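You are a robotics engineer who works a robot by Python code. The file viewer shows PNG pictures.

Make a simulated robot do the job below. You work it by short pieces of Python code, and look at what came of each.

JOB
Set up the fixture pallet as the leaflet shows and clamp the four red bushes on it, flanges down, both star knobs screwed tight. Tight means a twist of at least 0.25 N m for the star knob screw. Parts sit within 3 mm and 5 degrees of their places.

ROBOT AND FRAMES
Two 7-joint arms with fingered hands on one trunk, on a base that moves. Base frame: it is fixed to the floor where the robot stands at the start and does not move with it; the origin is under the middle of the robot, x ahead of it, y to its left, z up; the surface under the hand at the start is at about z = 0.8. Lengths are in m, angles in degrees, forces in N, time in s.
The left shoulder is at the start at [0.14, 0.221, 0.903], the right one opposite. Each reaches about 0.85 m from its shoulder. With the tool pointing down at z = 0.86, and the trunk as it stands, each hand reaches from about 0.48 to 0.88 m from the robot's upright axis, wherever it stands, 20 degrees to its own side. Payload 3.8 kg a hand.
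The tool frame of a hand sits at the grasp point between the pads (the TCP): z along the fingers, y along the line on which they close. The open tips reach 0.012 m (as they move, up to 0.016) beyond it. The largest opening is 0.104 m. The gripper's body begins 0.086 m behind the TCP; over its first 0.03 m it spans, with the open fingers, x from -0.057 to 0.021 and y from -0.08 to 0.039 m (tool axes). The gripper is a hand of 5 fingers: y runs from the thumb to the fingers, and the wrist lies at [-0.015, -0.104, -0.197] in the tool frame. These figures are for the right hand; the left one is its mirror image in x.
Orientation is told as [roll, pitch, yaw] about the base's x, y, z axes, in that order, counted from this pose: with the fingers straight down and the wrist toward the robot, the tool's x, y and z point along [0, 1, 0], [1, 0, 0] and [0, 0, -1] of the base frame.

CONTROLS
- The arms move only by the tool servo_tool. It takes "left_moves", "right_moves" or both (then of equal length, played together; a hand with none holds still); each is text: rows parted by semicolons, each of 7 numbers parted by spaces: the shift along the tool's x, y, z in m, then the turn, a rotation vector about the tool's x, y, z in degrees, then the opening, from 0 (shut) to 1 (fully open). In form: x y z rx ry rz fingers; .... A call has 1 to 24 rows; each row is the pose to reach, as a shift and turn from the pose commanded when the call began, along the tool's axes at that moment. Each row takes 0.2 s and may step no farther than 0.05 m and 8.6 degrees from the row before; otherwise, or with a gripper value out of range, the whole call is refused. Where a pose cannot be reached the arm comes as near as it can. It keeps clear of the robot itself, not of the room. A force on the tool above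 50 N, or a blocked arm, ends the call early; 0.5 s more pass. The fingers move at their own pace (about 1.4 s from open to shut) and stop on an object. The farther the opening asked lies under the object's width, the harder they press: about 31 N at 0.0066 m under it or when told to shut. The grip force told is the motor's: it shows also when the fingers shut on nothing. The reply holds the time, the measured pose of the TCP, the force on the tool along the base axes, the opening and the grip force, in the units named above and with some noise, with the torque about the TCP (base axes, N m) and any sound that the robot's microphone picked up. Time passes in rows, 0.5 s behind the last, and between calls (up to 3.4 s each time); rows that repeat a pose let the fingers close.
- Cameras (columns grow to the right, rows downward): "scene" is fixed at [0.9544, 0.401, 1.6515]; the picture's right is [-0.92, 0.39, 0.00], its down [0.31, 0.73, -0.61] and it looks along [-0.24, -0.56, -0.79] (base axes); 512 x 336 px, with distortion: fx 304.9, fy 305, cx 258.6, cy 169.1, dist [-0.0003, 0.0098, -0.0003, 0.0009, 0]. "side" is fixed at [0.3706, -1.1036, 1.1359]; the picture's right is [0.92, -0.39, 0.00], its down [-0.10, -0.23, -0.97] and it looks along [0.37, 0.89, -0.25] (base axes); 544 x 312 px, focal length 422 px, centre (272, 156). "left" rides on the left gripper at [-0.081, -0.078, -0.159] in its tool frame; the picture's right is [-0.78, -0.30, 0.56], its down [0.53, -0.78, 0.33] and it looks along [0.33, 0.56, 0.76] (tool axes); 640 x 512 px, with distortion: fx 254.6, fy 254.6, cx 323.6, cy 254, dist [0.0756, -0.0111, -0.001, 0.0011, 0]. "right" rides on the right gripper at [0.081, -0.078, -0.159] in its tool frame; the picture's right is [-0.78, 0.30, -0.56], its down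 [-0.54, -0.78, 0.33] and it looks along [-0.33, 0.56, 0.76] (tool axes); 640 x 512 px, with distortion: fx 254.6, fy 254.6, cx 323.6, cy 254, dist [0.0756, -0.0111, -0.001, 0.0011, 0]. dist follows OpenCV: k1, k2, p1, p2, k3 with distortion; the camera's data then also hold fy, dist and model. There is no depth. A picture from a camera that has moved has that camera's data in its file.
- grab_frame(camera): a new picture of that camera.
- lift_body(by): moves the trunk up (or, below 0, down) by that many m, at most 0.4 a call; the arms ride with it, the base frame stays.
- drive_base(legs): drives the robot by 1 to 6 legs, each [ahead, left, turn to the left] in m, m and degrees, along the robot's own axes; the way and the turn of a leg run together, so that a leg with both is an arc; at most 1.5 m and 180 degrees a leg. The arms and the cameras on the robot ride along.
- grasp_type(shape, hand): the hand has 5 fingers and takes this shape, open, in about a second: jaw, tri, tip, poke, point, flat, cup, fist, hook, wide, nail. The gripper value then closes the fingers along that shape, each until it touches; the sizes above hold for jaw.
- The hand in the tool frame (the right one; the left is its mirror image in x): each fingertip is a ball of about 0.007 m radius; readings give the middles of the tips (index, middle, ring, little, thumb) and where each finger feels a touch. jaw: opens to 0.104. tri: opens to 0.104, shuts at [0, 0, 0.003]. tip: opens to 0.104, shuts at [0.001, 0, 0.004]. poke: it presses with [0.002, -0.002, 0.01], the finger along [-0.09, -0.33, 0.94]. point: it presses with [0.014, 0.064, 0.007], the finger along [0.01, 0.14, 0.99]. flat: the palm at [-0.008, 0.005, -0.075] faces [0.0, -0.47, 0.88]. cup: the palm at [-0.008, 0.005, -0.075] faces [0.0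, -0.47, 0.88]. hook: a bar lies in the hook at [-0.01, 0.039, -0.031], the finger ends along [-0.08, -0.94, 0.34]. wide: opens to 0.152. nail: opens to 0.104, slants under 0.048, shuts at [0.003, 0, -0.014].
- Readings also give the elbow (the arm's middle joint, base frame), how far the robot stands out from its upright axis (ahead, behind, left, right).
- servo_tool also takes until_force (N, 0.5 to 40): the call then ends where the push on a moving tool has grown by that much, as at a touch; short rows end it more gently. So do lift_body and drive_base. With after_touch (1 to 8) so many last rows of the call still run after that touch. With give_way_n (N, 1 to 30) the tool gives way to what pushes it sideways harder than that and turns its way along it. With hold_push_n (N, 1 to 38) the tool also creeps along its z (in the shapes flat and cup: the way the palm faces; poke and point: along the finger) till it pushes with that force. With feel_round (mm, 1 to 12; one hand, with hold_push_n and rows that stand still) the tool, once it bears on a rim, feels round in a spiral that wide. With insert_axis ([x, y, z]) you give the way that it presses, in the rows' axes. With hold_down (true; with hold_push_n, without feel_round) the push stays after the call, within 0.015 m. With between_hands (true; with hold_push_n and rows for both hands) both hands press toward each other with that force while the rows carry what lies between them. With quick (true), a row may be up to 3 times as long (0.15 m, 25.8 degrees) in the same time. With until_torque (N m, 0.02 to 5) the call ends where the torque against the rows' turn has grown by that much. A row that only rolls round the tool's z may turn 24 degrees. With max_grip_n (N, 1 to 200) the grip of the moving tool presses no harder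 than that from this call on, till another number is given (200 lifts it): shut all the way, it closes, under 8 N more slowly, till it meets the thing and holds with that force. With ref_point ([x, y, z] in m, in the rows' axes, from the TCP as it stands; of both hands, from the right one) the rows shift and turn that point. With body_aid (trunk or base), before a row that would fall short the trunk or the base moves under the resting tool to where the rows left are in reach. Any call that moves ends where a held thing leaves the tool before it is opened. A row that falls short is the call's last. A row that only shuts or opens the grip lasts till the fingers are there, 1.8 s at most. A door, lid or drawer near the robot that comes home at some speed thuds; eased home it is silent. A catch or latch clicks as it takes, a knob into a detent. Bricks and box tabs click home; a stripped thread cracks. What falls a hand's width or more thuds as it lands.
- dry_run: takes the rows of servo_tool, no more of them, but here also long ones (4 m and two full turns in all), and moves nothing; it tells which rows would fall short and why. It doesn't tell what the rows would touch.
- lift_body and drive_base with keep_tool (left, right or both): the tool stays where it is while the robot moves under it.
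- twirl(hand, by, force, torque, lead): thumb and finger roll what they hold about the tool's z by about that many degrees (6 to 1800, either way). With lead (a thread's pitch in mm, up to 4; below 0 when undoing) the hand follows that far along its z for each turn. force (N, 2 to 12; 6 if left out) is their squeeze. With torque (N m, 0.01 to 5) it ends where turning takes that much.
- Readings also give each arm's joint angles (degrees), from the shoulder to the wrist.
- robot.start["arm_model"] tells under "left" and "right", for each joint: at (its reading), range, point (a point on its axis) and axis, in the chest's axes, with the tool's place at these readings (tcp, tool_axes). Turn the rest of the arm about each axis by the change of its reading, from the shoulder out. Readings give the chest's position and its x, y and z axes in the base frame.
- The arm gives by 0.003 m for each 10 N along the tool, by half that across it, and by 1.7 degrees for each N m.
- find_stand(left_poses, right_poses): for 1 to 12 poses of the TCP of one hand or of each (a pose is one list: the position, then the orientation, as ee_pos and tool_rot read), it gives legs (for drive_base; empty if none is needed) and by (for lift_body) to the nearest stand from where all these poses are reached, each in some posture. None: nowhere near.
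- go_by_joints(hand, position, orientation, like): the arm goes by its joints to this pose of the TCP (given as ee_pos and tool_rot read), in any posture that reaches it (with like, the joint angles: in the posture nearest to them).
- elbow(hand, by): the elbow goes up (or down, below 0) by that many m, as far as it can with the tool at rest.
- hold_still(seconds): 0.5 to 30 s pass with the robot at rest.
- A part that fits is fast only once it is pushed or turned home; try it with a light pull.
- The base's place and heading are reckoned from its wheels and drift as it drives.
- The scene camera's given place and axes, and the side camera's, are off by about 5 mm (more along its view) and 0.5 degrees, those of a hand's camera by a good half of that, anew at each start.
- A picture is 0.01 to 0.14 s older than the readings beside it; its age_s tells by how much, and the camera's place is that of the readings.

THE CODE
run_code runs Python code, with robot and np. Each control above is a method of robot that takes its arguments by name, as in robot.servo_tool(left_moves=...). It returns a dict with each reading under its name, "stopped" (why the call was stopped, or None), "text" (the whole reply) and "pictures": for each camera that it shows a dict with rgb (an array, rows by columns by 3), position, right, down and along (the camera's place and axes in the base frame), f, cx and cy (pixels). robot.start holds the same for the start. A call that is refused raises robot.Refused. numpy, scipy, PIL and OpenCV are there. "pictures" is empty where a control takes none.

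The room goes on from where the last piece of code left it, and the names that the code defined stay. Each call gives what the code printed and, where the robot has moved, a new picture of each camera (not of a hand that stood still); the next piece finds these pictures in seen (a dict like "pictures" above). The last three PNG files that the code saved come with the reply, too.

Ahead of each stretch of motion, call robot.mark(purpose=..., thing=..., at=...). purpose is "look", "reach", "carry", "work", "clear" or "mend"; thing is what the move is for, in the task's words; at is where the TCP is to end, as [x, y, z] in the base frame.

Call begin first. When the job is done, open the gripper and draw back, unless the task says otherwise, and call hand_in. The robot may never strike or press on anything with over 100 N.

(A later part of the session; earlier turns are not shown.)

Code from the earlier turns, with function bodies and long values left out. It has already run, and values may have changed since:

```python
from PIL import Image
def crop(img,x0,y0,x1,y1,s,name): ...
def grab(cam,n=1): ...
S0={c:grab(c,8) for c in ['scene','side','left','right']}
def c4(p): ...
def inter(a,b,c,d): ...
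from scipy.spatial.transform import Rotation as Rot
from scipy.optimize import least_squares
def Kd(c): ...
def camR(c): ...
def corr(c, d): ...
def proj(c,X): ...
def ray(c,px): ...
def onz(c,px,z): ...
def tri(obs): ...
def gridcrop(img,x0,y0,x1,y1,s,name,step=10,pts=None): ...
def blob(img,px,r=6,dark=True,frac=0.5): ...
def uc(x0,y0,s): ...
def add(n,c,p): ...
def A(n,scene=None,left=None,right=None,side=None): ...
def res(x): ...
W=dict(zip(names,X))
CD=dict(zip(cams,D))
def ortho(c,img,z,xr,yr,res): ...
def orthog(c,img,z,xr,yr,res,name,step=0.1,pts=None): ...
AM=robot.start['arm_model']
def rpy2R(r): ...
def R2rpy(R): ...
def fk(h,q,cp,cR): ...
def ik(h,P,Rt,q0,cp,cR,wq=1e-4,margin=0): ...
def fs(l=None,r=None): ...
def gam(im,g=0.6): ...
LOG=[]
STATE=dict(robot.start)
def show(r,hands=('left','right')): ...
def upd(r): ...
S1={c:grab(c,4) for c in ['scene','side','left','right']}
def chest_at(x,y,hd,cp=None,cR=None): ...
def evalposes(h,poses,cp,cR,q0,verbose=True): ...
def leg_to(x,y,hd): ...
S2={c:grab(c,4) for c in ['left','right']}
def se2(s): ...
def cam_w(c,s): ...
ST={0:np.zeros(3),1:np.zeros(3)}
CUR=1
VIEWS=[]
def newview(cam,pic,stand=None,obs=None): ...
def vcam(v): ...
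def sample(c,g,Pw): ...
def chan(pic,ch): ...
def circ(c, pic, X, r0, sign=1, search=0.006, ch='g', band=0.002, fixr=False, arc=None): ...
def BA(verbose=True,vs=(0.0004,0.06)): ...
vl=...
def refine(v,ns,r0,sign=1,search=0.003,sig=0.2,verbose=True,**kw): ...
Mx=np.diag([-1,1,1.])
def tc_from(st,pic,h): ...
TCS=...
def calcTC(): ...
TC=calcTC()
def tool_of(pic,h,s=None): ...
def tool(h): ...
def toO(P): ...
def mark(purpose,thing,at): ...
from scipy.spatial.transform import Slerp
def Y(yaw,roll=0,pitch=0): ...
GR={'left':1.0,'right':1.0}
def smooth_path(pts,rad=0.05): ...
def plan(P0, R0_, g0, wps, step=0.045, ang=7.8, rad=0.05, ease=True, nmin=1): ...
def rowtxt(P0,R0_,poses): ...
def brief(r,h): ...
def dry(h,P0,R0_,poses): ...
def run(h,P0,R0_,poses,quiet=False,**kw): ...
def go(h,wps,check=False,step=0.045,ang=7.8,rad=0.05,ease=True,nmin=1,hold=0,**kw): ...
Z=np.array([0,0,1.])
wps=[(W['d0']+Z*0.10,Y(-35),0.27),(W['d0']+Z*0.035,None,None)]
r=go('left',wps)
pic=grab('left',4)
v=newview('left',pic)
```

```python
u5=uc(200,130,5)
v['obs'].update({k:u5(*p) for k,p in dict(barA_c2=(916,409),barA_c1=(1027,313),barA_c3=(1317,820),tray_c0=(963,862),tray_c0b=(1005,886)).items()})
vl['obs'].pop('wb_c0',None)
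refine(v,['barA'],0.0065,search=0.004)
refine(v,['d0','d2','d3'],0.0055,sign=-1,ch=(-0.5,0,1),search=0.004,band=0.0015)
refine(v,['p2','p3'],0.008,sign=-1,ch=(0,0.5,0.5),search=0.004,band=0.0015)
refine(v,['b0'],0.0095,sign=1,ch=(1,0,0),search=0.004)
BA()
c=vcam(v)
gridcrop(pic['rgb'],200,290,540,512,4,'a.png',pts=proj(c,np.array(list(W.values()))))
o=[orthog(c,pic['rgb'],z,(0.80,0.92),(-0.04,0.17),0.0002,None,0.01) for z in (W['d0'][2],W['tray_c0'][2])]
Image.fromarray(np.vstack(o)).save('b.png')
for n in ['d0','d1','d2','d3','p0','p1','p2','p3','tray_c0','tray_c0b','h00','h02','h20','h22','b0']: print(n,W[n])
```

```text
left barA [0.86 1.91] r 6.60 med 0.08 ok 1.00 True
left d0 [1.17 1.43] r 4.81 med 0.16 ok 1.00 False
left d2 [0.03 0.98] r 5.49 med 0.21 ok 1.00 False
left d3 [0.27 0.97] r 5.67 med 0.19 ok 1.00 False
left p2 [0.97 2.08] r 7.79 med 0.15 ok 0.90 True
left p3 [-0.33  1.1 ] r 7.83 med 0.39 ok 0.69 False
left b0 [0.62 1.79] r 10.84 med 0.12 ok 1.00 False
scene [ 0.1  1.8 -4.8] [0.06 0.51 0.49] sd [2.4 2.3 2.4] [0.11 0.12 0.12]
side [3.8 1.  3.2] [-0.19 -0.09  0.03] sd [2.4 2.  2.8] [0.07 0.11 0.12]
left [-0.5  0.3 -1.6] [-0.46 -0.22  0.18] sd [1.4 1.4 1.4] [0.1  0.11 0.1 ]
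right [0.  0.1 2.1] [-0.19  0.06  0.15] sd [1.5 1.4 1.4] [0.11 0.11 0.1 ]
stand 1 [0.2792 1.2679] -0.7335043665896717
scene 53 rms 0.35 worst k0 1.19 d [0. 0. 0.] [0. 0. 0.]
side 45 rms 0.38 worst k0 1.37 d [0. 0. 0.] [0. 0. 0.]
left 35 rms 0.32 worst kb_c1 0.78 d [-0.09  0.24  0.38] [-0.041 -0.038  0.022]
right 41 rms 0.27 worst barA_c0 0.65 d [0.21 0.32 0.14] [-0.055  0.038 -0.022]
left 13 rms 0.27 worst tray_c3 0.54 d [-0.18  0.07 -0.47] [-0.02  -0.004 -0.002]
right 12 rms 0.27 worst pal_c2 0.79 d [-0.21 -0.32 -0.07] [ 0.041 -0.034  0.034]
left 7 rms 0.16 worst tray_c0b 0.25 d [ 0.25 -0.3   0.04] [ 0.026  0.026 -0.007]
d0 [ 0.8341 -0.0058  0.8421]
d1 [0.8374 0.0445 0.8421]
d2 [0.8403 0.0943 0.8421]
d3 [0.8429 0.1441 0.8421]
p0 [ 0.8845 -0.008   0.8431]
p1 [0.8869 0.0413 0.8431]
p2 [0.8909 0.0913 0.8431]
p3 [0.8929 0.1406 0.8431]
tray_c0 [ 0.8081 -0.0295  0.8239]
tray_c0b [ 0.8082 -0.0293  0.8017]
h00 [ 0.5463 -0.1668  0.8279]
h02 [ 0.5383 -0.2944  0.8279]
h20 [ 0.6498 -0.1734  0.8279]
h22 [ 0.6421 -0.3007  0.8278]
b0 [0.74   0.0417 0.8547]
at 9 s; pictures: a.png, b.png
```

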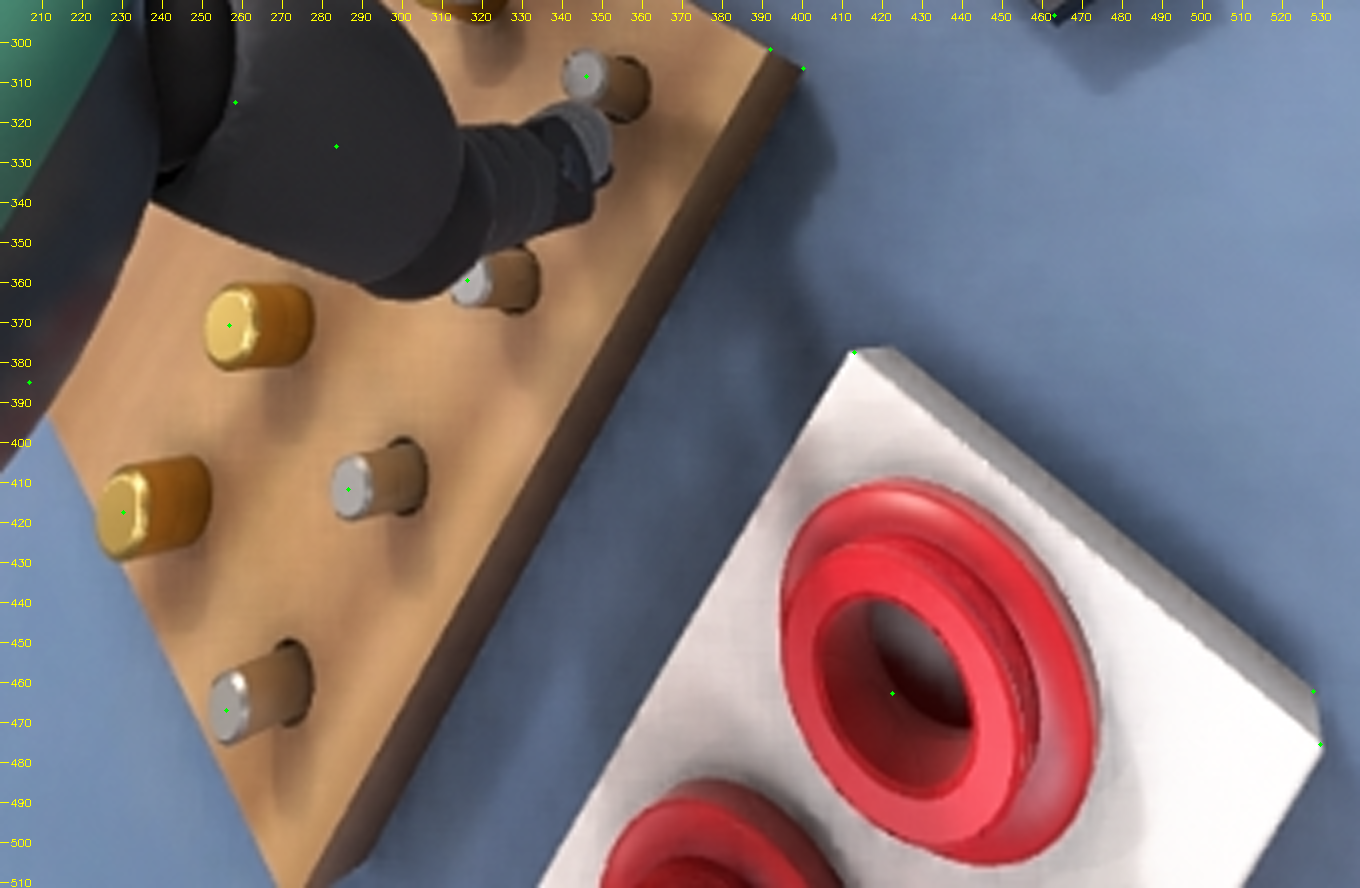

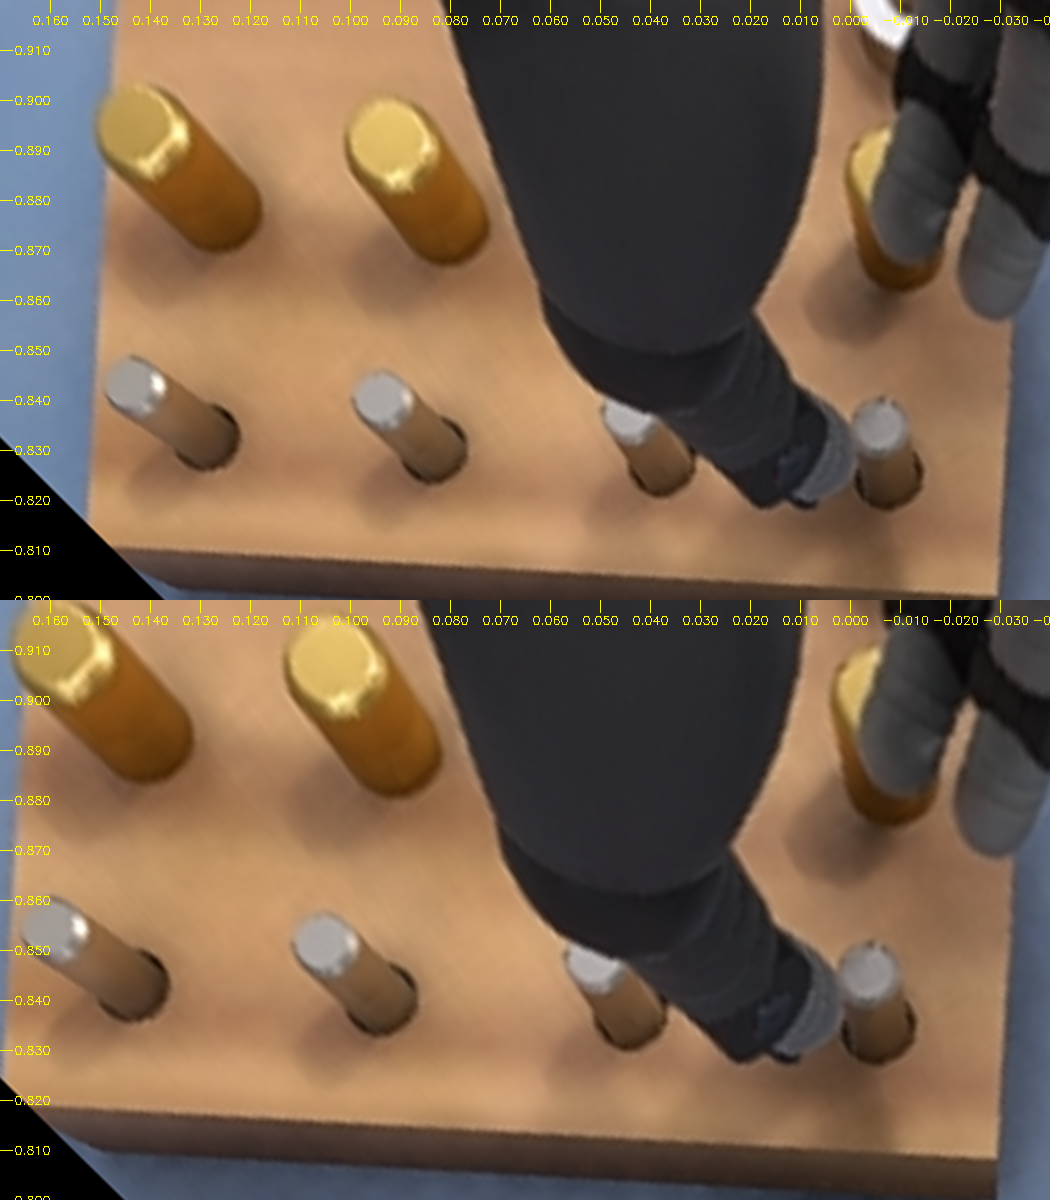

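```python
def camT(h,pic=None):
    p,R=TC[h]; c=dict(S0[h]); c['position']=p; c['right'],c['down'],c['along']=R.T; return corr(c,CD[h])
def ballpts(c,X,r,n=40):
    d=np.array(X)-c['position']; L=np.linalg.norm(d); d/=L; a=np.cross(d,[0.3,0.2,1]); a/=np.linalg.norm(a); b=np.cross(d,a)
    th=np.linspace(0,2*np.pi,n,endpoint=False); return proj(c,np.array(X)+r*(np.outer(np.cos(th),a)+np.outer(np.sin(th),b)))
def ring(c,X,r,n=36,ax=None):
    th=np.linspace(0,2*np.pi,n,endpoint=False); U=np.stack([np.cos(th),np.sin(th),0*th],1)
    if ax is not None: U=U@Rot.align_vectors([ax],[[0,0,1]])[0].as_matrix().T
    return proj(c,np.array(X)+r*U)
ct=camT('left'); tips=np.array(r['left_fingertips'])
gridcrop(pic['rgb'],280,230,390,350,10,'a.png',pts=np.vstack([ballpts(ct,tips[i],0.007) for i in (0,1,4)]))
P,R=tool('left'); cs=vcam(VIEWS[1]); ps_=grab('side',4)
gridcrop(ps_['rgb'],240,90,320,170,12,'b.png',pts=np.vstack([proj(cs,P+R@tips[i]) for i in (0,1,4)]+[proj(cs,W['d0'])]))
```

```text
at 9 s; pictures: a.png, b.png
```

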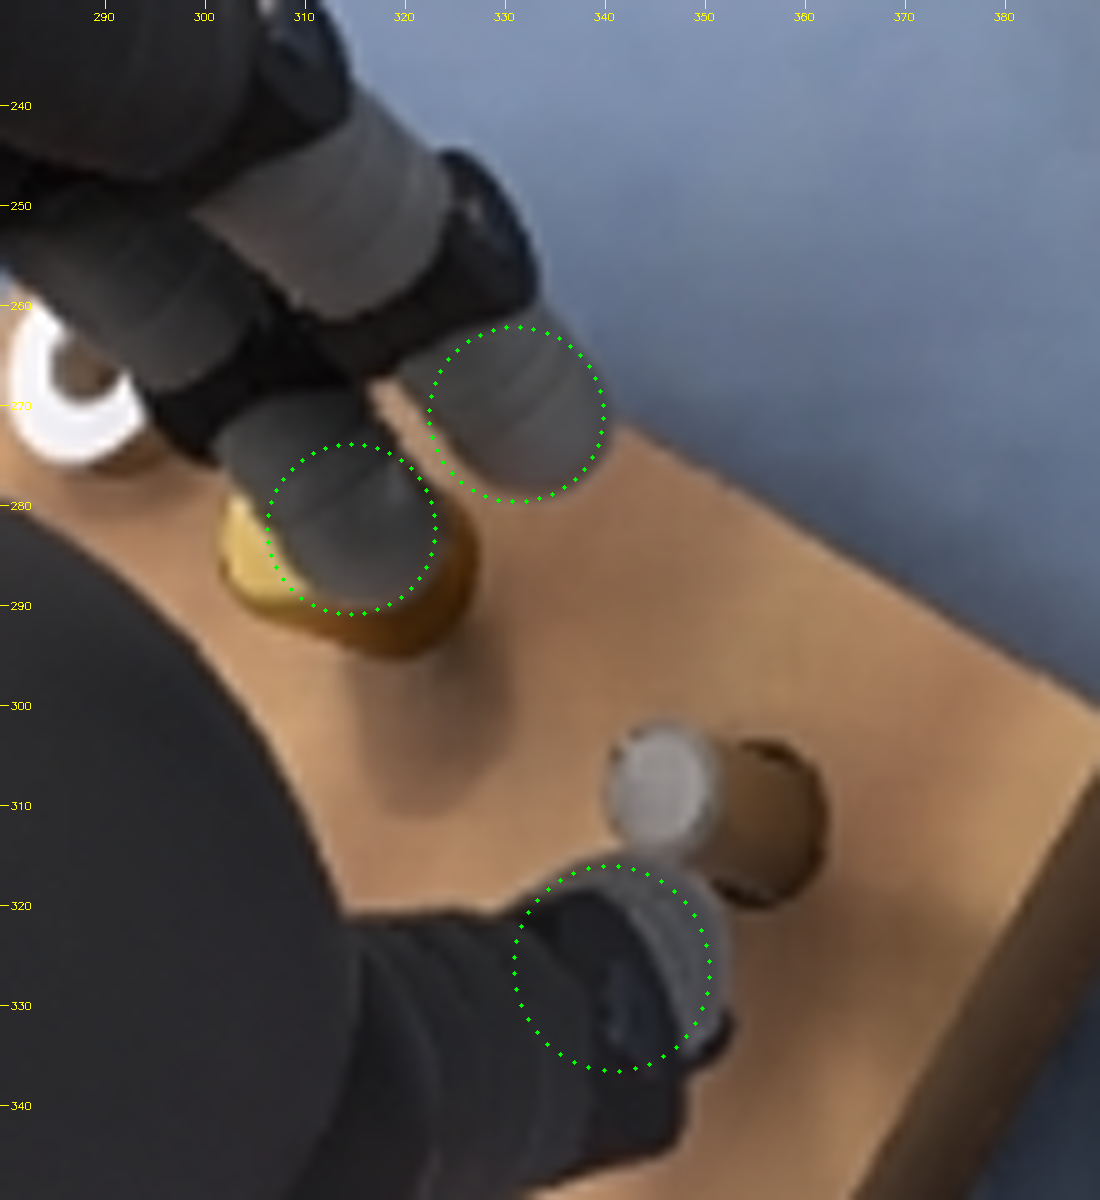

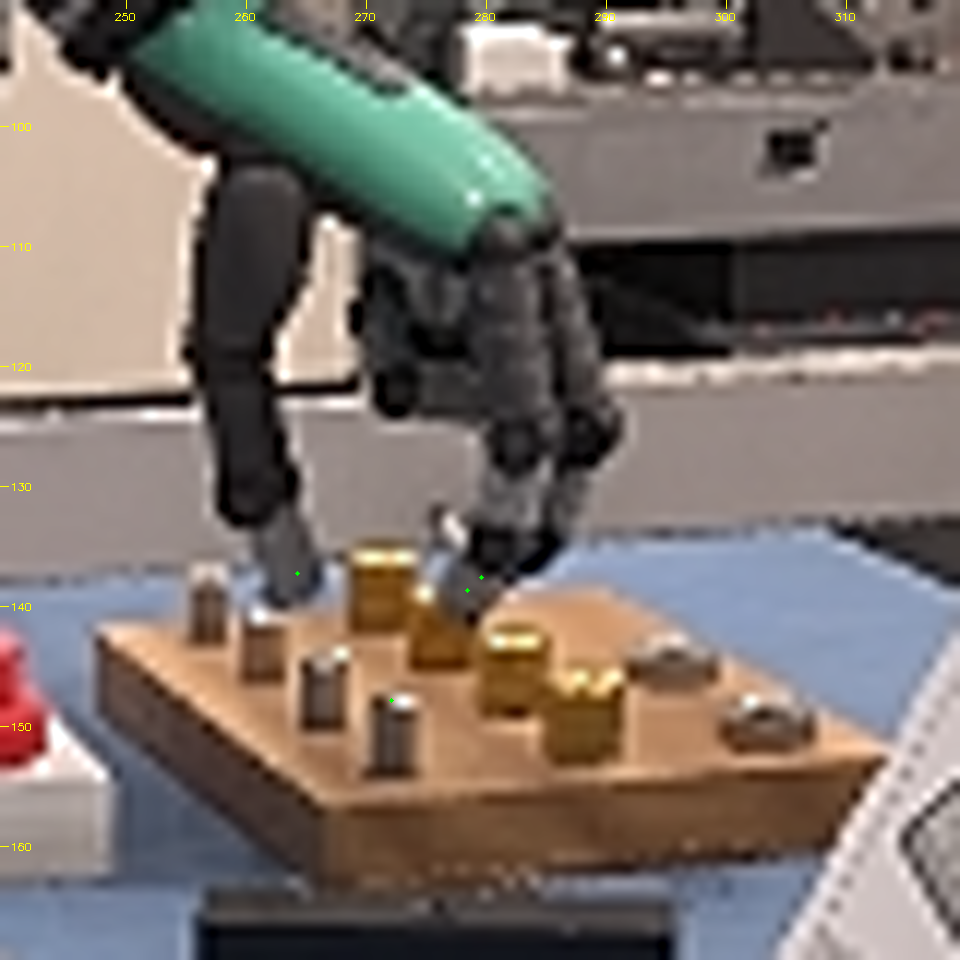

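```python
def grip(h,g,n=None,**kw):
    if n is not None: kw['max_grip_n']=n
    r=upd(robot.servo_tool(**{h+'_moves':'0 0 0 0 0 0 %.4f'%g},**kw)); GR[h]=g; brief(r,h); print('   tips',r[h+'_fingertips']); return r
Rg=Y(-35); Pg=W['d0']-Rg@np.array([0,0.001,0])+Z*(-0.0055+0.0035)
mark('reach','dowel pin',Pg)
r=go('left',[(Pg+Z*0.015,Rg,0.25),(Pg,None,None)],step=0.015)
pic=grab('left',3); v=newview('left',pic); c=vcam(v)
gridcrop(pic['rgb'],280,230,390,350,10,'a.png',pts=np.vstack([ring(c,W['d0'],0.006),ring(camT('left'),[0,0.001,-0.002],0.001,8)]))
```

```text
t=10.0 stop=None P=[ 0.8338 -0.0043  0.8413] rpy=[ -0.2   0.1 -35. ] F=[-0.4, 0.3, -0.5] T=[0.01, -0.02, -0.02] gap=0.0252 gf=0.0 q=[86.5, 60.2, -84.6, 100.1, 61.1, -53.2, 36.8] elb=[0.5815, 0.354, 1.0771]
   | left joints allow a turn about the tool's z of: [120.0, -160.0]
at 10 s; pictures: scene, left, side, a.png
```

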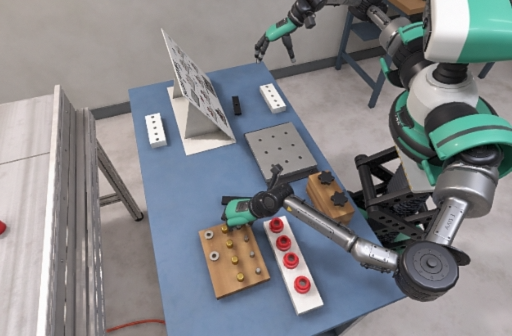

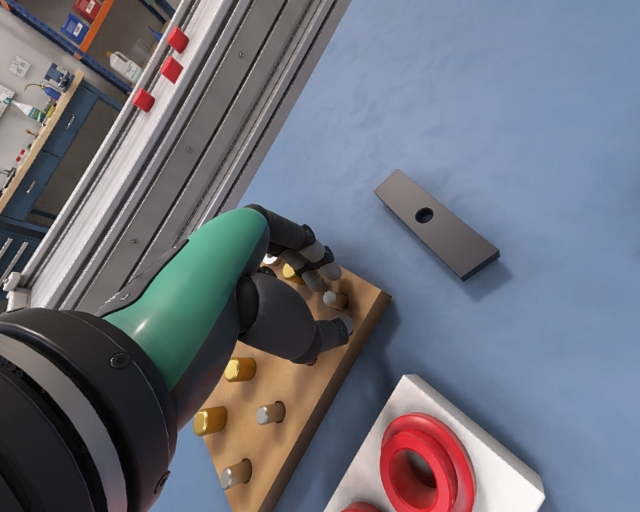

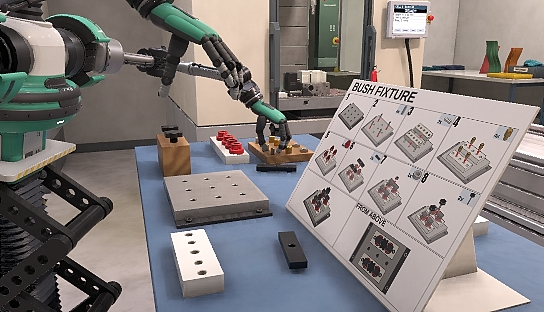

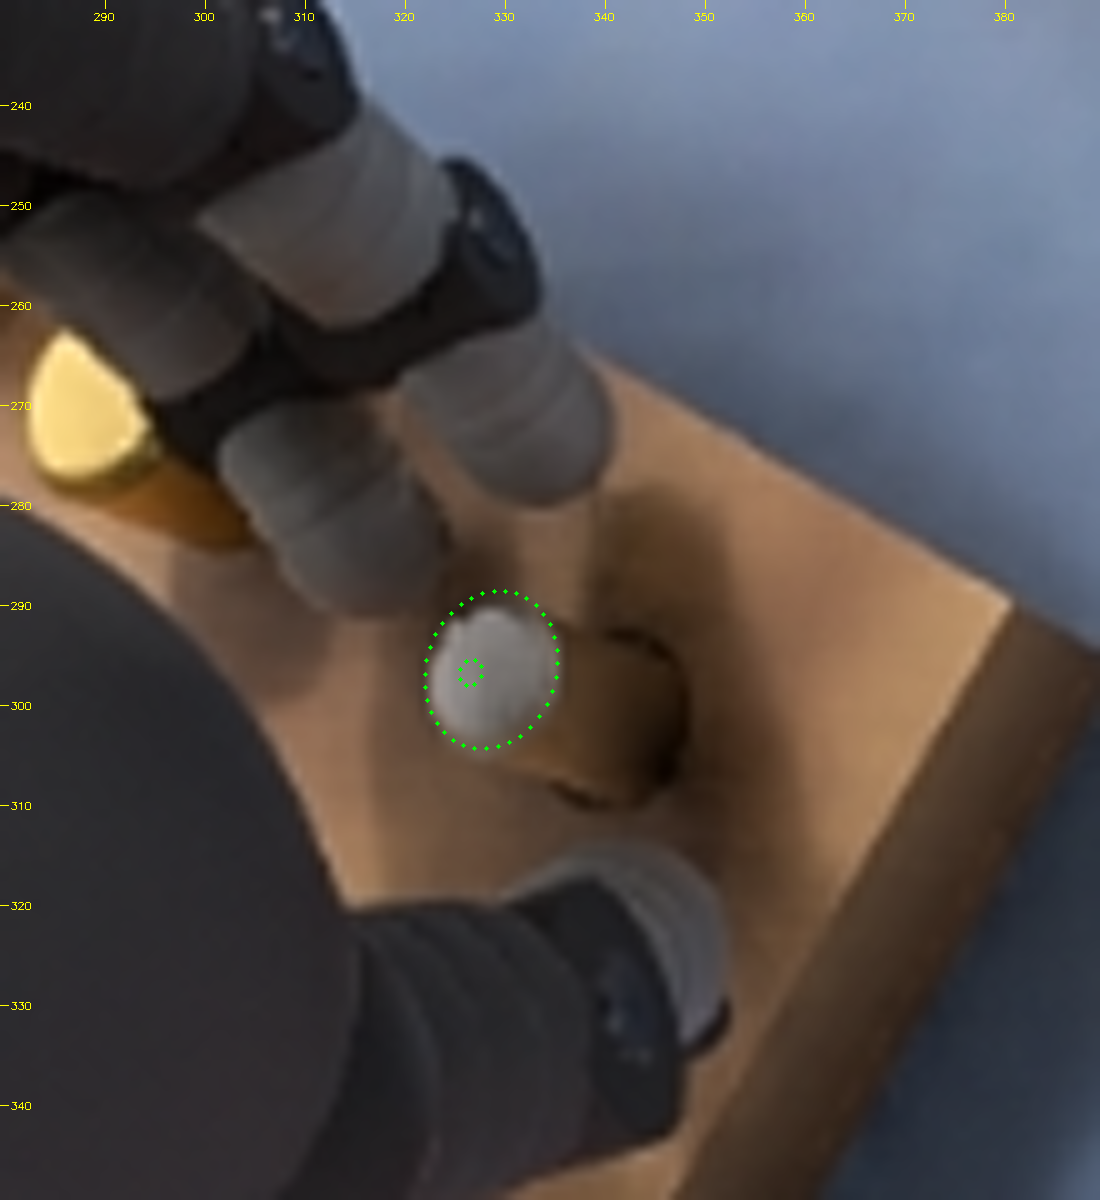

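```python
def settle_grip(h,Pg,Rg,g,n,rows=4):
    P0,R0_=tool(h); poses=[(Pg,Rg,GR[h]),(Pg,Rg,g)]
    r=run(h,P0,R0_,poses,max_grip_n=n); print('   tips',r[h+'_fingertips']); return r
r=settle_grip('left',Pg,Rg,0.0,20)
pic=grab('left',3); c=cam_w(corr(pic,CD['left']),ST[CUR])
gridcrop(pic['rgb'],280,230,390,350,10,'a.png',pts=np.vstack([ring(c,W['d0'],0.006)]))
```

```text
t=11.5 stop=None P=[ 0.8336 -0.0055  0.8419] rpy=[  0.3  -0.3 -35.1] F=[0.1, -0.1, -0.1] T=[0.02, -0.04, 0.01] gap=0.0035 gf=13.7 q=[86.3, 60.2, -84.7, 100.7, 59.7, -53.2, 37.7] elb=[0.5817, 0.3541, 1.0754]
   | left_touch: [[-0.0042, 0.0038, 0.0044], [0.0053, 0.0068, 0.0057], -, -, [0.0001, -0.0036, 0.0029]]
   | left joints allow a turn about the tool's z of: [120.0, -160.0]
   tips [[-0.0079, 0.0059, 0.0034], [0.0097, 0.0098, 0.0037], [0.0246, -0.0069, -0.0574], [0.0366, -0.0075, -0.063], [0.0003, -0.0083, 0.0023]]
at 11 s; pictures: scene, left, side, a.png
```

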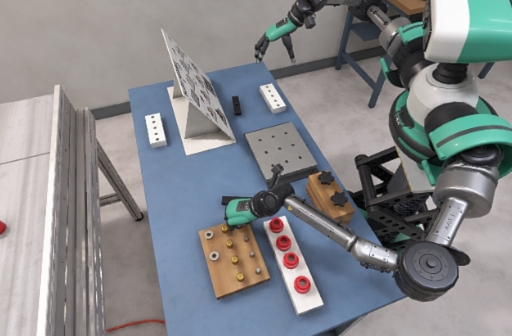

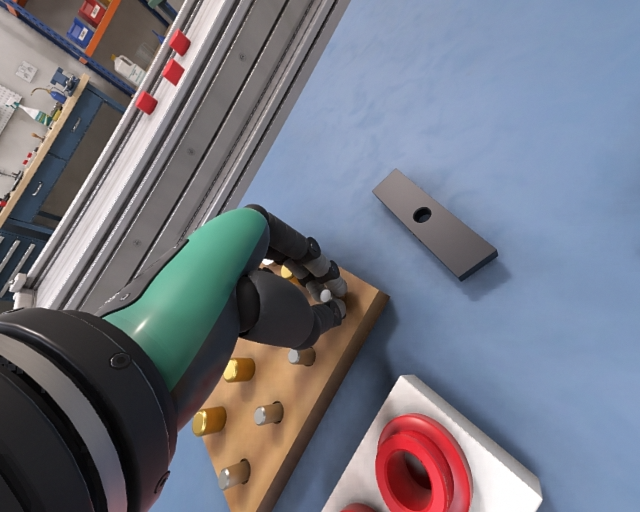

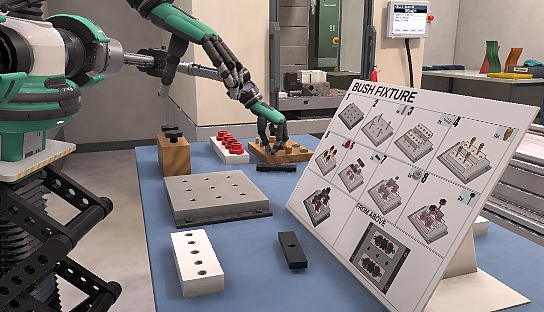

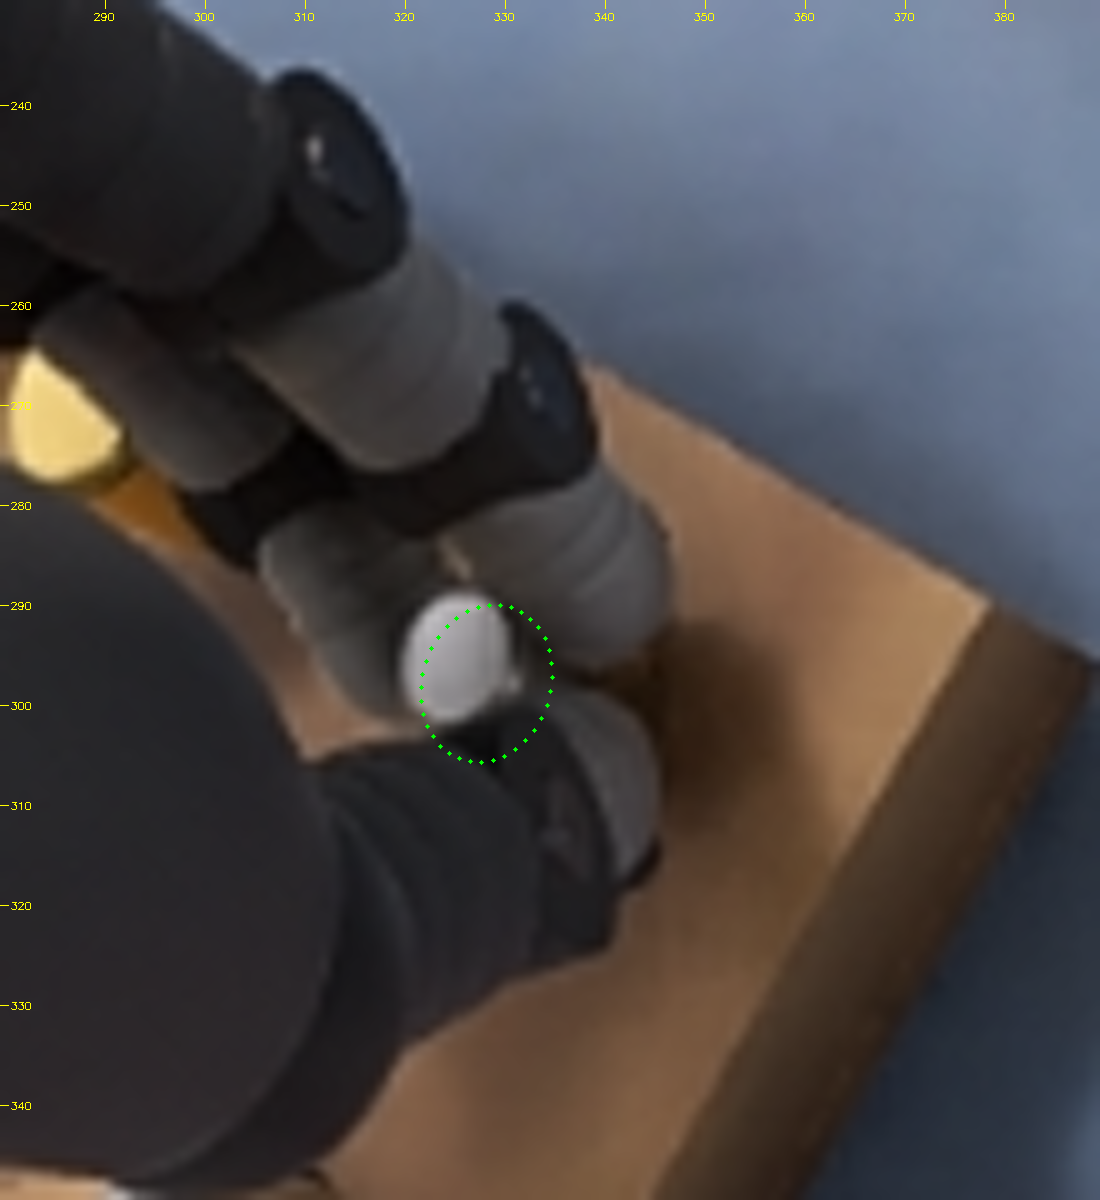

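```python
def go2(wl,wr,check=False,**kw):
    Pl,Rl=tool('left'); Pr,Rr=tool('right')
    pk={k:kw.pop(k) for k in('step','ang','rad') if k in kw}
    a=plan(Pl,Rl,GR['left'],wl,**pk); b=plan(Pr,Rr,GR['right'],wr,**pk); n=max(len(a),len(b))
    if len(a)<n: a=plan(Pl,Rl,GR['left'],wl,nmin=n,**pk)
    if len(b)<n: b=plan(Pr,Rr,GR['right'],wr,nmin=n,**pk)
    if check: print(n,'rows',robot.dry_run(left_moves=rowtxt(Pl,Rl,a),right_moves=rowtxt(Pr,Rr,b))['text']); return
    r=upd(robot.servo_tool(left_moves=rowtxt(Pl,Rl,a),right_moves=rowtxt(Pr,Rr,b),**kw)); GR['left']=a[-1][2]; GR['right']=b[-1][2]
    brief(r,'left'); brief(r,'right'); return r
def touch_circle(r,h,rad):
    import re
    line=[l for l in r['text'].split('\n') if l.startswith(h+'_touch')][0]
    T=np.array([[float(x) for x in m.split(',')] for m in re.findall(r'\[([-0-9., e]+)\]',line)])
    s=least_squares(lambda a:np.linalg.norm(T[:,:2]-a,axis=1)-rad,T[:,:2].mean(0),x_scale=1e-3); return np.r_[s.x,T[:,2].mean()],s.fun
print(touch_circle(r,'left',0.006))
P,R=tool('left'); Ph=W['h22']-Rg@np.array([0.0015,0.0022,0])+Z*0.048
wl=[(P+Z*0.075,Rg,0),(Ph+Z*0.04,None,0),(Ph,Rg,0)]
wr=[(np.array([0.495,-0.525,1.0]),Y(8),0.8)]
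go2(wl,wr,check=True,rad=0.04)
```

```text
(array([0.0016, 0.0022, 0.0043]), array([-0., -0., -0.]))
11 rows right hand would fall short: row 8, 9, 10, 11 (row 8: joint 7 at its end (1 is at the shoulder); short by 0.014 m and 4.0 degrees; another posture of the arm reaches the last pose; with body_aid the robot looks for a place from which the rows are in reach)
left fingertips at the last pose, as now bent (base frame): [[0.642, -0.304, 0.871], [0.655, -0.292, 0.871], [0.65, -0.269, 0.932], [0.655, -0.26, 0.938], [0.635, -0.289, 0.873]]
right fingertips at the last pose, as now bent (base frame): [[0.559, -0.505, 0.998], [0.562, -0.522, 0.997], [0.565, -0.539, 1.001], [0.565, -0.554, 1.02], [0.444, -0.529, 0.999]]
at 11 s; pictures: scene, side
```

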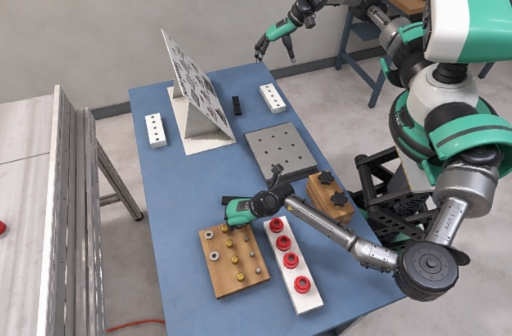

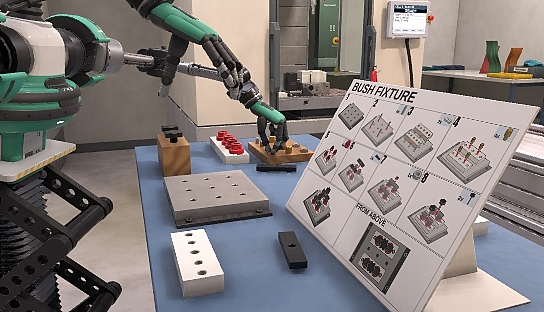

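```python
def chest_now():
    Rs,t=se2(ST[CUR]); return Rs@np.array(STATE['chest position'])+t, Rs@np.array(STATE['chest axes']).T
def manifold(h,P,R,cp=None,cR=None,n=60,seed=0,margin=1):
    if cp is None: cp,cR=chest_now()
    rg=np.array(AM[h]['range']); rs=np.random.RandomState(seed); out=[]
    for i in range(n):
        q,e=ik(h,np.array(P),R,rs.uniform(rg[:,0],rg[:,1]),cp,cR,wq=1e-5,margin=margin)
        if e<5e-4: out.append((q,fk(h,q,cp,cR)[2][3]))
    out.sort(key=lambda a:(np.sign(a[0][5]),a[1][2])); return out
for nm,P_,yw in [('rA',W['rA2']-Z*0.012,-3.6),('rN',W['h01']+Z*0.013,-3.6),('barB',W['barB']-Z*0.005,-14)]:
    print(nm)
    for q,e in manifold('right',P_,Y(yw),n=40): print('  ',np.round(q),np.round(e,2))
```

```text
rA
   [  30.   -1.   35.  110.   19. -103.  -47.] [ 0.26 -0.27  0.84]
   [ 12.  37.  15. 110.  51. -82. -18.] [ 0.12 -0.38  0.88]
   [  47.  -19.   53.  110.   -6. -106.  -71.] [ 0.36 -0.21  0.9 ]
   [  6.  56.   8. 110.  63. -67.  -8.] [ 0.08 -0.44  0.95]
   [  6.  58.   7. 110.  64. -65.  -7.] [ 0.07 -0.44  0.96]
   [  4.  74.  -1. 110.  73. -51.  -0.] [ 0.06 -0.47  1.03]
   [  6.  80.  -6. 110.  76. -47.   1.] [ 0.06 -0.48  1.05]
   [ 14.  85. -18. 110.  79. -42.   3.] [ 0.07 -0.48  1.08]
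   [ 23.  87. -27. 110.  80. -40.   3.] [ 0.07 -0.48  1.09]
   [ 32.  87. -37. 110.  80. -40.   3.] [ 0.07 -0.48  1.09]
   [ 62.  88. -68. 111.  81. -38.   4.] [ 0.07 -0.49  1.1 ]
   [-48.  92.  41. 110.  82. -36.   4.] [ 0.07 -0.49  1.11]
   [-16. 108.  -0. 110.  93. -21.   6.] [ 0.11 -0.49  1.18]
   [-17. 111.  -2. 110.  95. -19.   5.] [ 0.11 -0.49  1.19]
   [-20. 129.  -9. 110. 155.  -5. -41.] [ 0.17 -0.46  1.25]
   [ -21.  132.  -11.  110. -163.   -4.  -81.] [ 0.18 -0.46  1.26]
   [ -21.  132.  -11.  110. -162.   -4.  -83.] [ 0.18 -0.46  1.26]
   [125. -15. 132. 110. 116.  65.  56.] [ 0.43 -0.27  1.21]
   [-19. 123.  -7. 110. -62.   8. 171.] [ 0.15 -0.47  1.24]
   [131. -10. 138. 110. 112.  59.  53.] [ 0.41 -0.29  1.24]
   [134.  -6. 141. 110. 109.  55.  51.] [ 0.4  -0.3   1.25]
   [134.  -5. 142. 110. 109.  54.  51.] [ 0.39 -0.3   1.26]
   [138.   0. 146. 110. 105.  48.  49.] [ 0.37 -0.32  1.27]
rN
   [ 15.  10. -21. 136.   9. -99.   8.] [ 0.19 -0.26  0.83]
   [  7. -14. -14. 136.  -7. -99. -15.] [ 0.2  -0.14  0.83]
   [  6. -20. -12. 136. -11. -98. -21.] [ 0.21 -0.11  0.84]
   [ 23.  28. -29. 136.  21. -94.  25.] [ 0.18 -0.35  0.86]
   [ 33.  40. -38. 136.  28. -89.  37.] [ 0.19 -0.41  0.9 ]
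   [ 40.  46. -45. 136.  32. -85.  43.] [ 0.19 -0.43  0.93]
   [ 43.  48. -49. 136.  33. -84.  46.] [ 0.2  -0.44  0.94]
   [ 43.  48. -49. 136.  33. -84.  46.] [ 0.2  -0.44  0.94]
   [ 45.  49. -51. 136.  34. -83.  47.] [ 0.2  -0.45  0.95]
   [ 49.  51. -54. 136.  35. -81.  49.] [ 0.2  -0.46  0.96]
   [ 82.  58. -87. 136.  41. -70.  64.] [ 0.22 -0.49  1.06]
   [-55. 131.  50. 136.  45. -53.  84.] [ 0.26 -0.47  1.18]
   [-38. 146.  33. 136.  43. -40. 102.] [ 0.28 -0.43  1.26]
   [  33.   40.  -38.  136. -152.   89. -143.] [ 0.19 -0.41  0.9 ]
   [  35.   41.  -40.  136. -151.   88. -141.] [ 0.19 -0.42  0.91]
   [  35.   42.  -40.  136. -151.   88. -141.] [ 0.19 -0.42  0.91]
   [  60.   55.  -65.  136. -142.   77. -125.] [ 0.21 -0.47  1.  ]
   [  91.   58.  -96.  136. -137.   67. -112.] [ 0.23 -0.49  1.08]
   [ 103.   56. -108.  136. -136.   62. -107.] [ 0.24 -0.49  1.11]
   [ -50.  135.   45.  136. -135.   50.  -92.] [ 0.26 -0.46  1.2 ]
   [ 133.   44. -138.  136. -135.   48.  -90.] [ 0.27 -0.46  1.21]
barB
   [ 48.  -1.  24.  82.   4. -84. -32.] [ 0.34 -0.29  0.9 ]
   [ 43.  29.  -8.  82.  35. -75.  -7.] [ 0.25 -0.4   0.91]
   [ 46.  38. -19.  82.  44. -70.   0.] [ 0.24 -0.43  0.94]
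   [ 46.  38. -20.  82.  44. -69.   0.] [ 0.24 -0.43  0.94]
   [ 61. -19.  49.  81. -18. -82. -52.] [ 0.4  -0.23  0.94]
   [ 49.  43. -27.  82.  48. -66.   4.] [ 0.23 -0.44  0.95]
   [ 52.  46. -33.  82.  52. -63.   6.] [ 0.22 -0.45  0.97]
   [ 52.  46. -33.  82.  52. -63.   6.] [ 0.22 -0.45  0.97]
   [ 55.  49. -40.  82.  56. -60.   9.] [ 0.22 -0.46  0.98]
   [ 59.  52. -46.  82.  58. -58.  11.] [ 0.22 -0.47  1.  ]
   [ 60.  53. -49.  82.  59. -57.  11.] [ 0.22 -0.47  1.  ]
   [ 68.  56. -61.  82.  64. -53.  14.] [ 0.22 -0.48  1.02]
   [ 70.  56. -63.  82.  65. -52.  15.] [ 0.22 -0.48  1.03]
   [  95.   58. -100.   82.   77.  -40.   21.] [ 0.22 -0.49  1.09]
   [-60. 130.  42.  82.  94. -25.  23.] [ 0.25 -0.48  1.16]
   [-48. 146.  15.  82. 137. -10.   0.] [ 0.3  -0.44  1.22]
   [  43.   25.   -5.   81. -148.   76.  171.] [ 0.26 -0.39  0.9 ]
   [  43.   26.   -5.   81. -148.   76.  171.] [ 0.26 -0.39  0.91]
   [ 59. -18.  47.  81. 163.  82. 130.] [ 0.39 -0.24  0.94]
   [ 61. -19.  49.  81. 162.  82. 128.] [ 0.4  -0.23  0.94]
   [  56.   50.  -41.   82. -124.   60. -171.] [ 0.22 -0.46  0.98]
   [  57.   50.  -43.   82. -123.   59. -170.] [ 0.22 -0.46  0.99]
   [  57.   51.  -44.   82. -123.   59. -170.] [ 0.22 -0.47  0.99]
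   [  64.   54.  -54.   82. -119.   55. -167.] [ 0.22 -0.48  1.01]
   [  78.   58.  -76.   82. -111.   48. -163.] [ 0.22 -0.49  1.05]
   [  83.   58.  -82.   82. -109.   46. -162.] [ 0.22 -0.49  1.06]
   [  91.   59.  -94.   82. -105.   42. -160.] [ 0.22 -0.49  1.08]
   [117. -17. 133.  82. 110.  47.  91.] [ 0.44 -0.26  1.18]
   [ 124.   47. -146.   82.  -79.   21. -159.] [ 0.26 -0.47  1.18]
   [ -54.  135.   32.   81.  -77.   20. -159.] [ 0.27 -0.47  1.18]
   [121. -13. 140.  82. 105.  42.  88.] [ 0.43 -0.27  1.19]
   [123. -11. 143.  82. 103.  40.  87.] [ 0.43 -0.28  1.2 ]
   [123. -11. 143.  82. 103.  40.  87.] [ 0.43 -0.28  1.2 ]
   [123. -11. 144.  82. 103.  39.  87.] [ 0.43 -0.28  1.2 ]
   [124. -10. 144.  82. 102.  39.  87.] [ 0.43 -0.29  1.2 ]
at 11 s; pictures: none, as the robot has not moved
```

```python
cp,cR=chest_now(); qR=np.array(STATE['right_joint angles'])
Pw=np.array([0.49,-0.525,0.99]); Rw=Y(5)
qt,e=ik('right',Pw,Rw,np.array([95,85,-70,115,85,-65,20.]),cp,cR); print(qR,qt,e)
LTL=np.array([0.867,-0.356,1.065]);LTR=np.array([0.841,-0.774,1.065]);LBL=np.array([0.721,-0.346,0.805])
def d_leaf(X):
    a=LTR-LTL; b=LBL-LTL; X=np.atleast_2d(X)-LTL
    s=np.clip(X@a/(a@a),0,1); t=np.clip(X@b/(b@b),0,1); return np.linalg.norm(X-np.outer(s,a)-np.outer(t,b),axis=1)
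for t in np.linspace(0,1,11):
    q=qR+(qt-qR)*t; p,R,pts,_=fk('right',q,cp,cR); hp=p+np.array([[0,0.07,0],[0,-0.07,0],[0.081,-0.078,-0.159],[-0.05,0.06,0]])@R.T
    print(np.round(t,1),np.round(p,3),'leaf %.2f'%d_leaf(hp).min(),'zmin %.2f'%hp[:,2].min(),'cam',np.round(hp[2],2))
```

```text
[ 113.3   74.2  -78.   120.6 -101.3   83.7 -133.7] [ 93.2794  88.7545 -70.4657 106.4567 100.6884 -65.6689 -11.8408] 6.91434574664096e-08
0.0 [ 0.533 -0.42   1.059] leaf 0.23 zmin 1.06 cam [ 0.49 -0.31  1.22]
0.1 [ 0.552 -0.338  1.075] leaf 0.22 zmin 1.04 cam [ 0.5  -0.33  1.26]
0.2 [ 0.567 -0.285  1.136] leaf 0.24 zmin 1.07 cam [ 0.5  -0.37  1.3 ]
0.3 [ 0.584 -0.283  1.217] leaf 0.26 zmin 1.14 cam [ 0.51 -0.44  1.31]
0.4 [ 0.603 -0.335  1.286] leaf 0.28 zmin 1.22 cam [ 0.51 -0.5   1.28]
0.5 [ 0.619 -0.426  1.313] leaf 0.28 zmin 1.23 cam [ 0.5  -0.55  1.23]
0.6 [ 0.625 -0.524  1.286] leaf 0.27 zmin 1.16 cam [ 0.48 -0.56  1.16]
0.7 [ 0.614 -0.595  1.212] leaf 0.23 zmin 1.12 cam [ 0.45 -0.54  1.12]
0.8 [ 0.586 -0.617  1.117] leaf 0.21 zmin 1.10 cam [ 0.43 -0.5   1.1 ]
0.9 [ 0.543 -0.589  1.035] leaf 0.20 zmin 1.03 cam [ 0.42 -0.47  1.12]
1.0 [ 0.49  -0.525  0.99 ] leaf 0.22 zmin 0.99 cam [ 0.41 -0.45  1.15]
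at 11 s; pictures: none, as the robot has not moved
```

```python
def rpyO(R):
    Rs,t=se2(ST[CUR]); return [float(a) for a in R2rpy(Rs.T@R)]
mark('reach','rail',Pw)
r=upd(robot.go_by_joints(hand='right',position=[float(a) for a in toO(Pw)],orientation=rpyO(Rw),like=[float(a) for a in qt])); brief(r,'right'); brief(r,'left')
mark('carry','dowel pin',Ph)
r=go('left',wl,rad=0.04); print(r['left_fingertips'])
pl=grab('left',4); pr=grab('right',4); pd=grab('side',4)
vl=newview('left',pl); vr=newview('right',pr)
gridcrop(pl['rgb'],280,240,420,360,9,'a.png',pts=ring(vcam(vl),W['h22'],0.0065))
gridcrop(pr['rgb'],0,0,400,400,3,'b.png',pts=proj(vcam(vr),np.array(list(W.values()))))
gridcrop(pd['rgb'],200,130,290,220,10,'c.png')
```

```text
t=16.8 stop=None P=[ 0.4897 -0.5256  0.9887] rpy=[-0.1 -0.1  5.2] F=[-0.1, -0.6, 0.4] T=[-0.01, -0.01, -0.01] gap=0.1037 gf=0.0 q=[85.7, 88.6, -62.9, 106.4, 100.5, -65.6, -12.0] elb=[0.0763, -0.4849, 1.1185]
   | left_touch: [[-0.004, 0.0042, 0.003], [0.0054, 0.008, 0.0042], -, -, [0.0005, -0.0015, 0.0032]]
t=16.8 stop=None P=[ 0.8335 -0.0054  0.8421] rpy=[  0.3  -0.3 -35.1] F=[0.2, 0.8, -0.6] T=[-0.02, -0.01, 0.0] gap=0.0026 gf=14.2 q=[86.3, 60.2, -84.7, 100.7, 59.7, -53.2, 37.8] elb=[0.5817, 0.3541, 1.0754]
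   | left_touch: [[-0.004, 0.0042, 0.003], [0.0054, 0.008, 0.0042], -, -, [0.0005, -0.0015, 0.0032]]
t=18.7 stop=stopped in row 8 (left hand): the held thing left the tool; the commanded pose is now the measured one P=[ 0.7258 -0.1725  0.9135] rpy=[  0.2   0.3 -35. ] F=[-0.1, -0.2, -0.5] T=[-0.02, 0.02, 0.0] gap=0.0 gf=19.1 q=[95.9, 35.7, -85.3, 103.6, 55.6, -73.5, 60.5] elb=[0.6246, 0.235, 1.0981]
   | left joints allow a turn about the tool's z of: [140.0, -130.0]
   | heard: thud
   | stopped in row 8 (left hand): the held thing left the tool; the commanded pose is now the measured one
[[-0.0094, 0.0049, 0.004], [0.0096, 0.0029, 0.0019], [0.0257, -0.0064, -0.0558], [0.0361, -0.0081, -0.0617], [-0.0006, 0.001, 0.0011]]
at 19 s; pictures: scene, right, left, side, a.png, b.png, c.png
```

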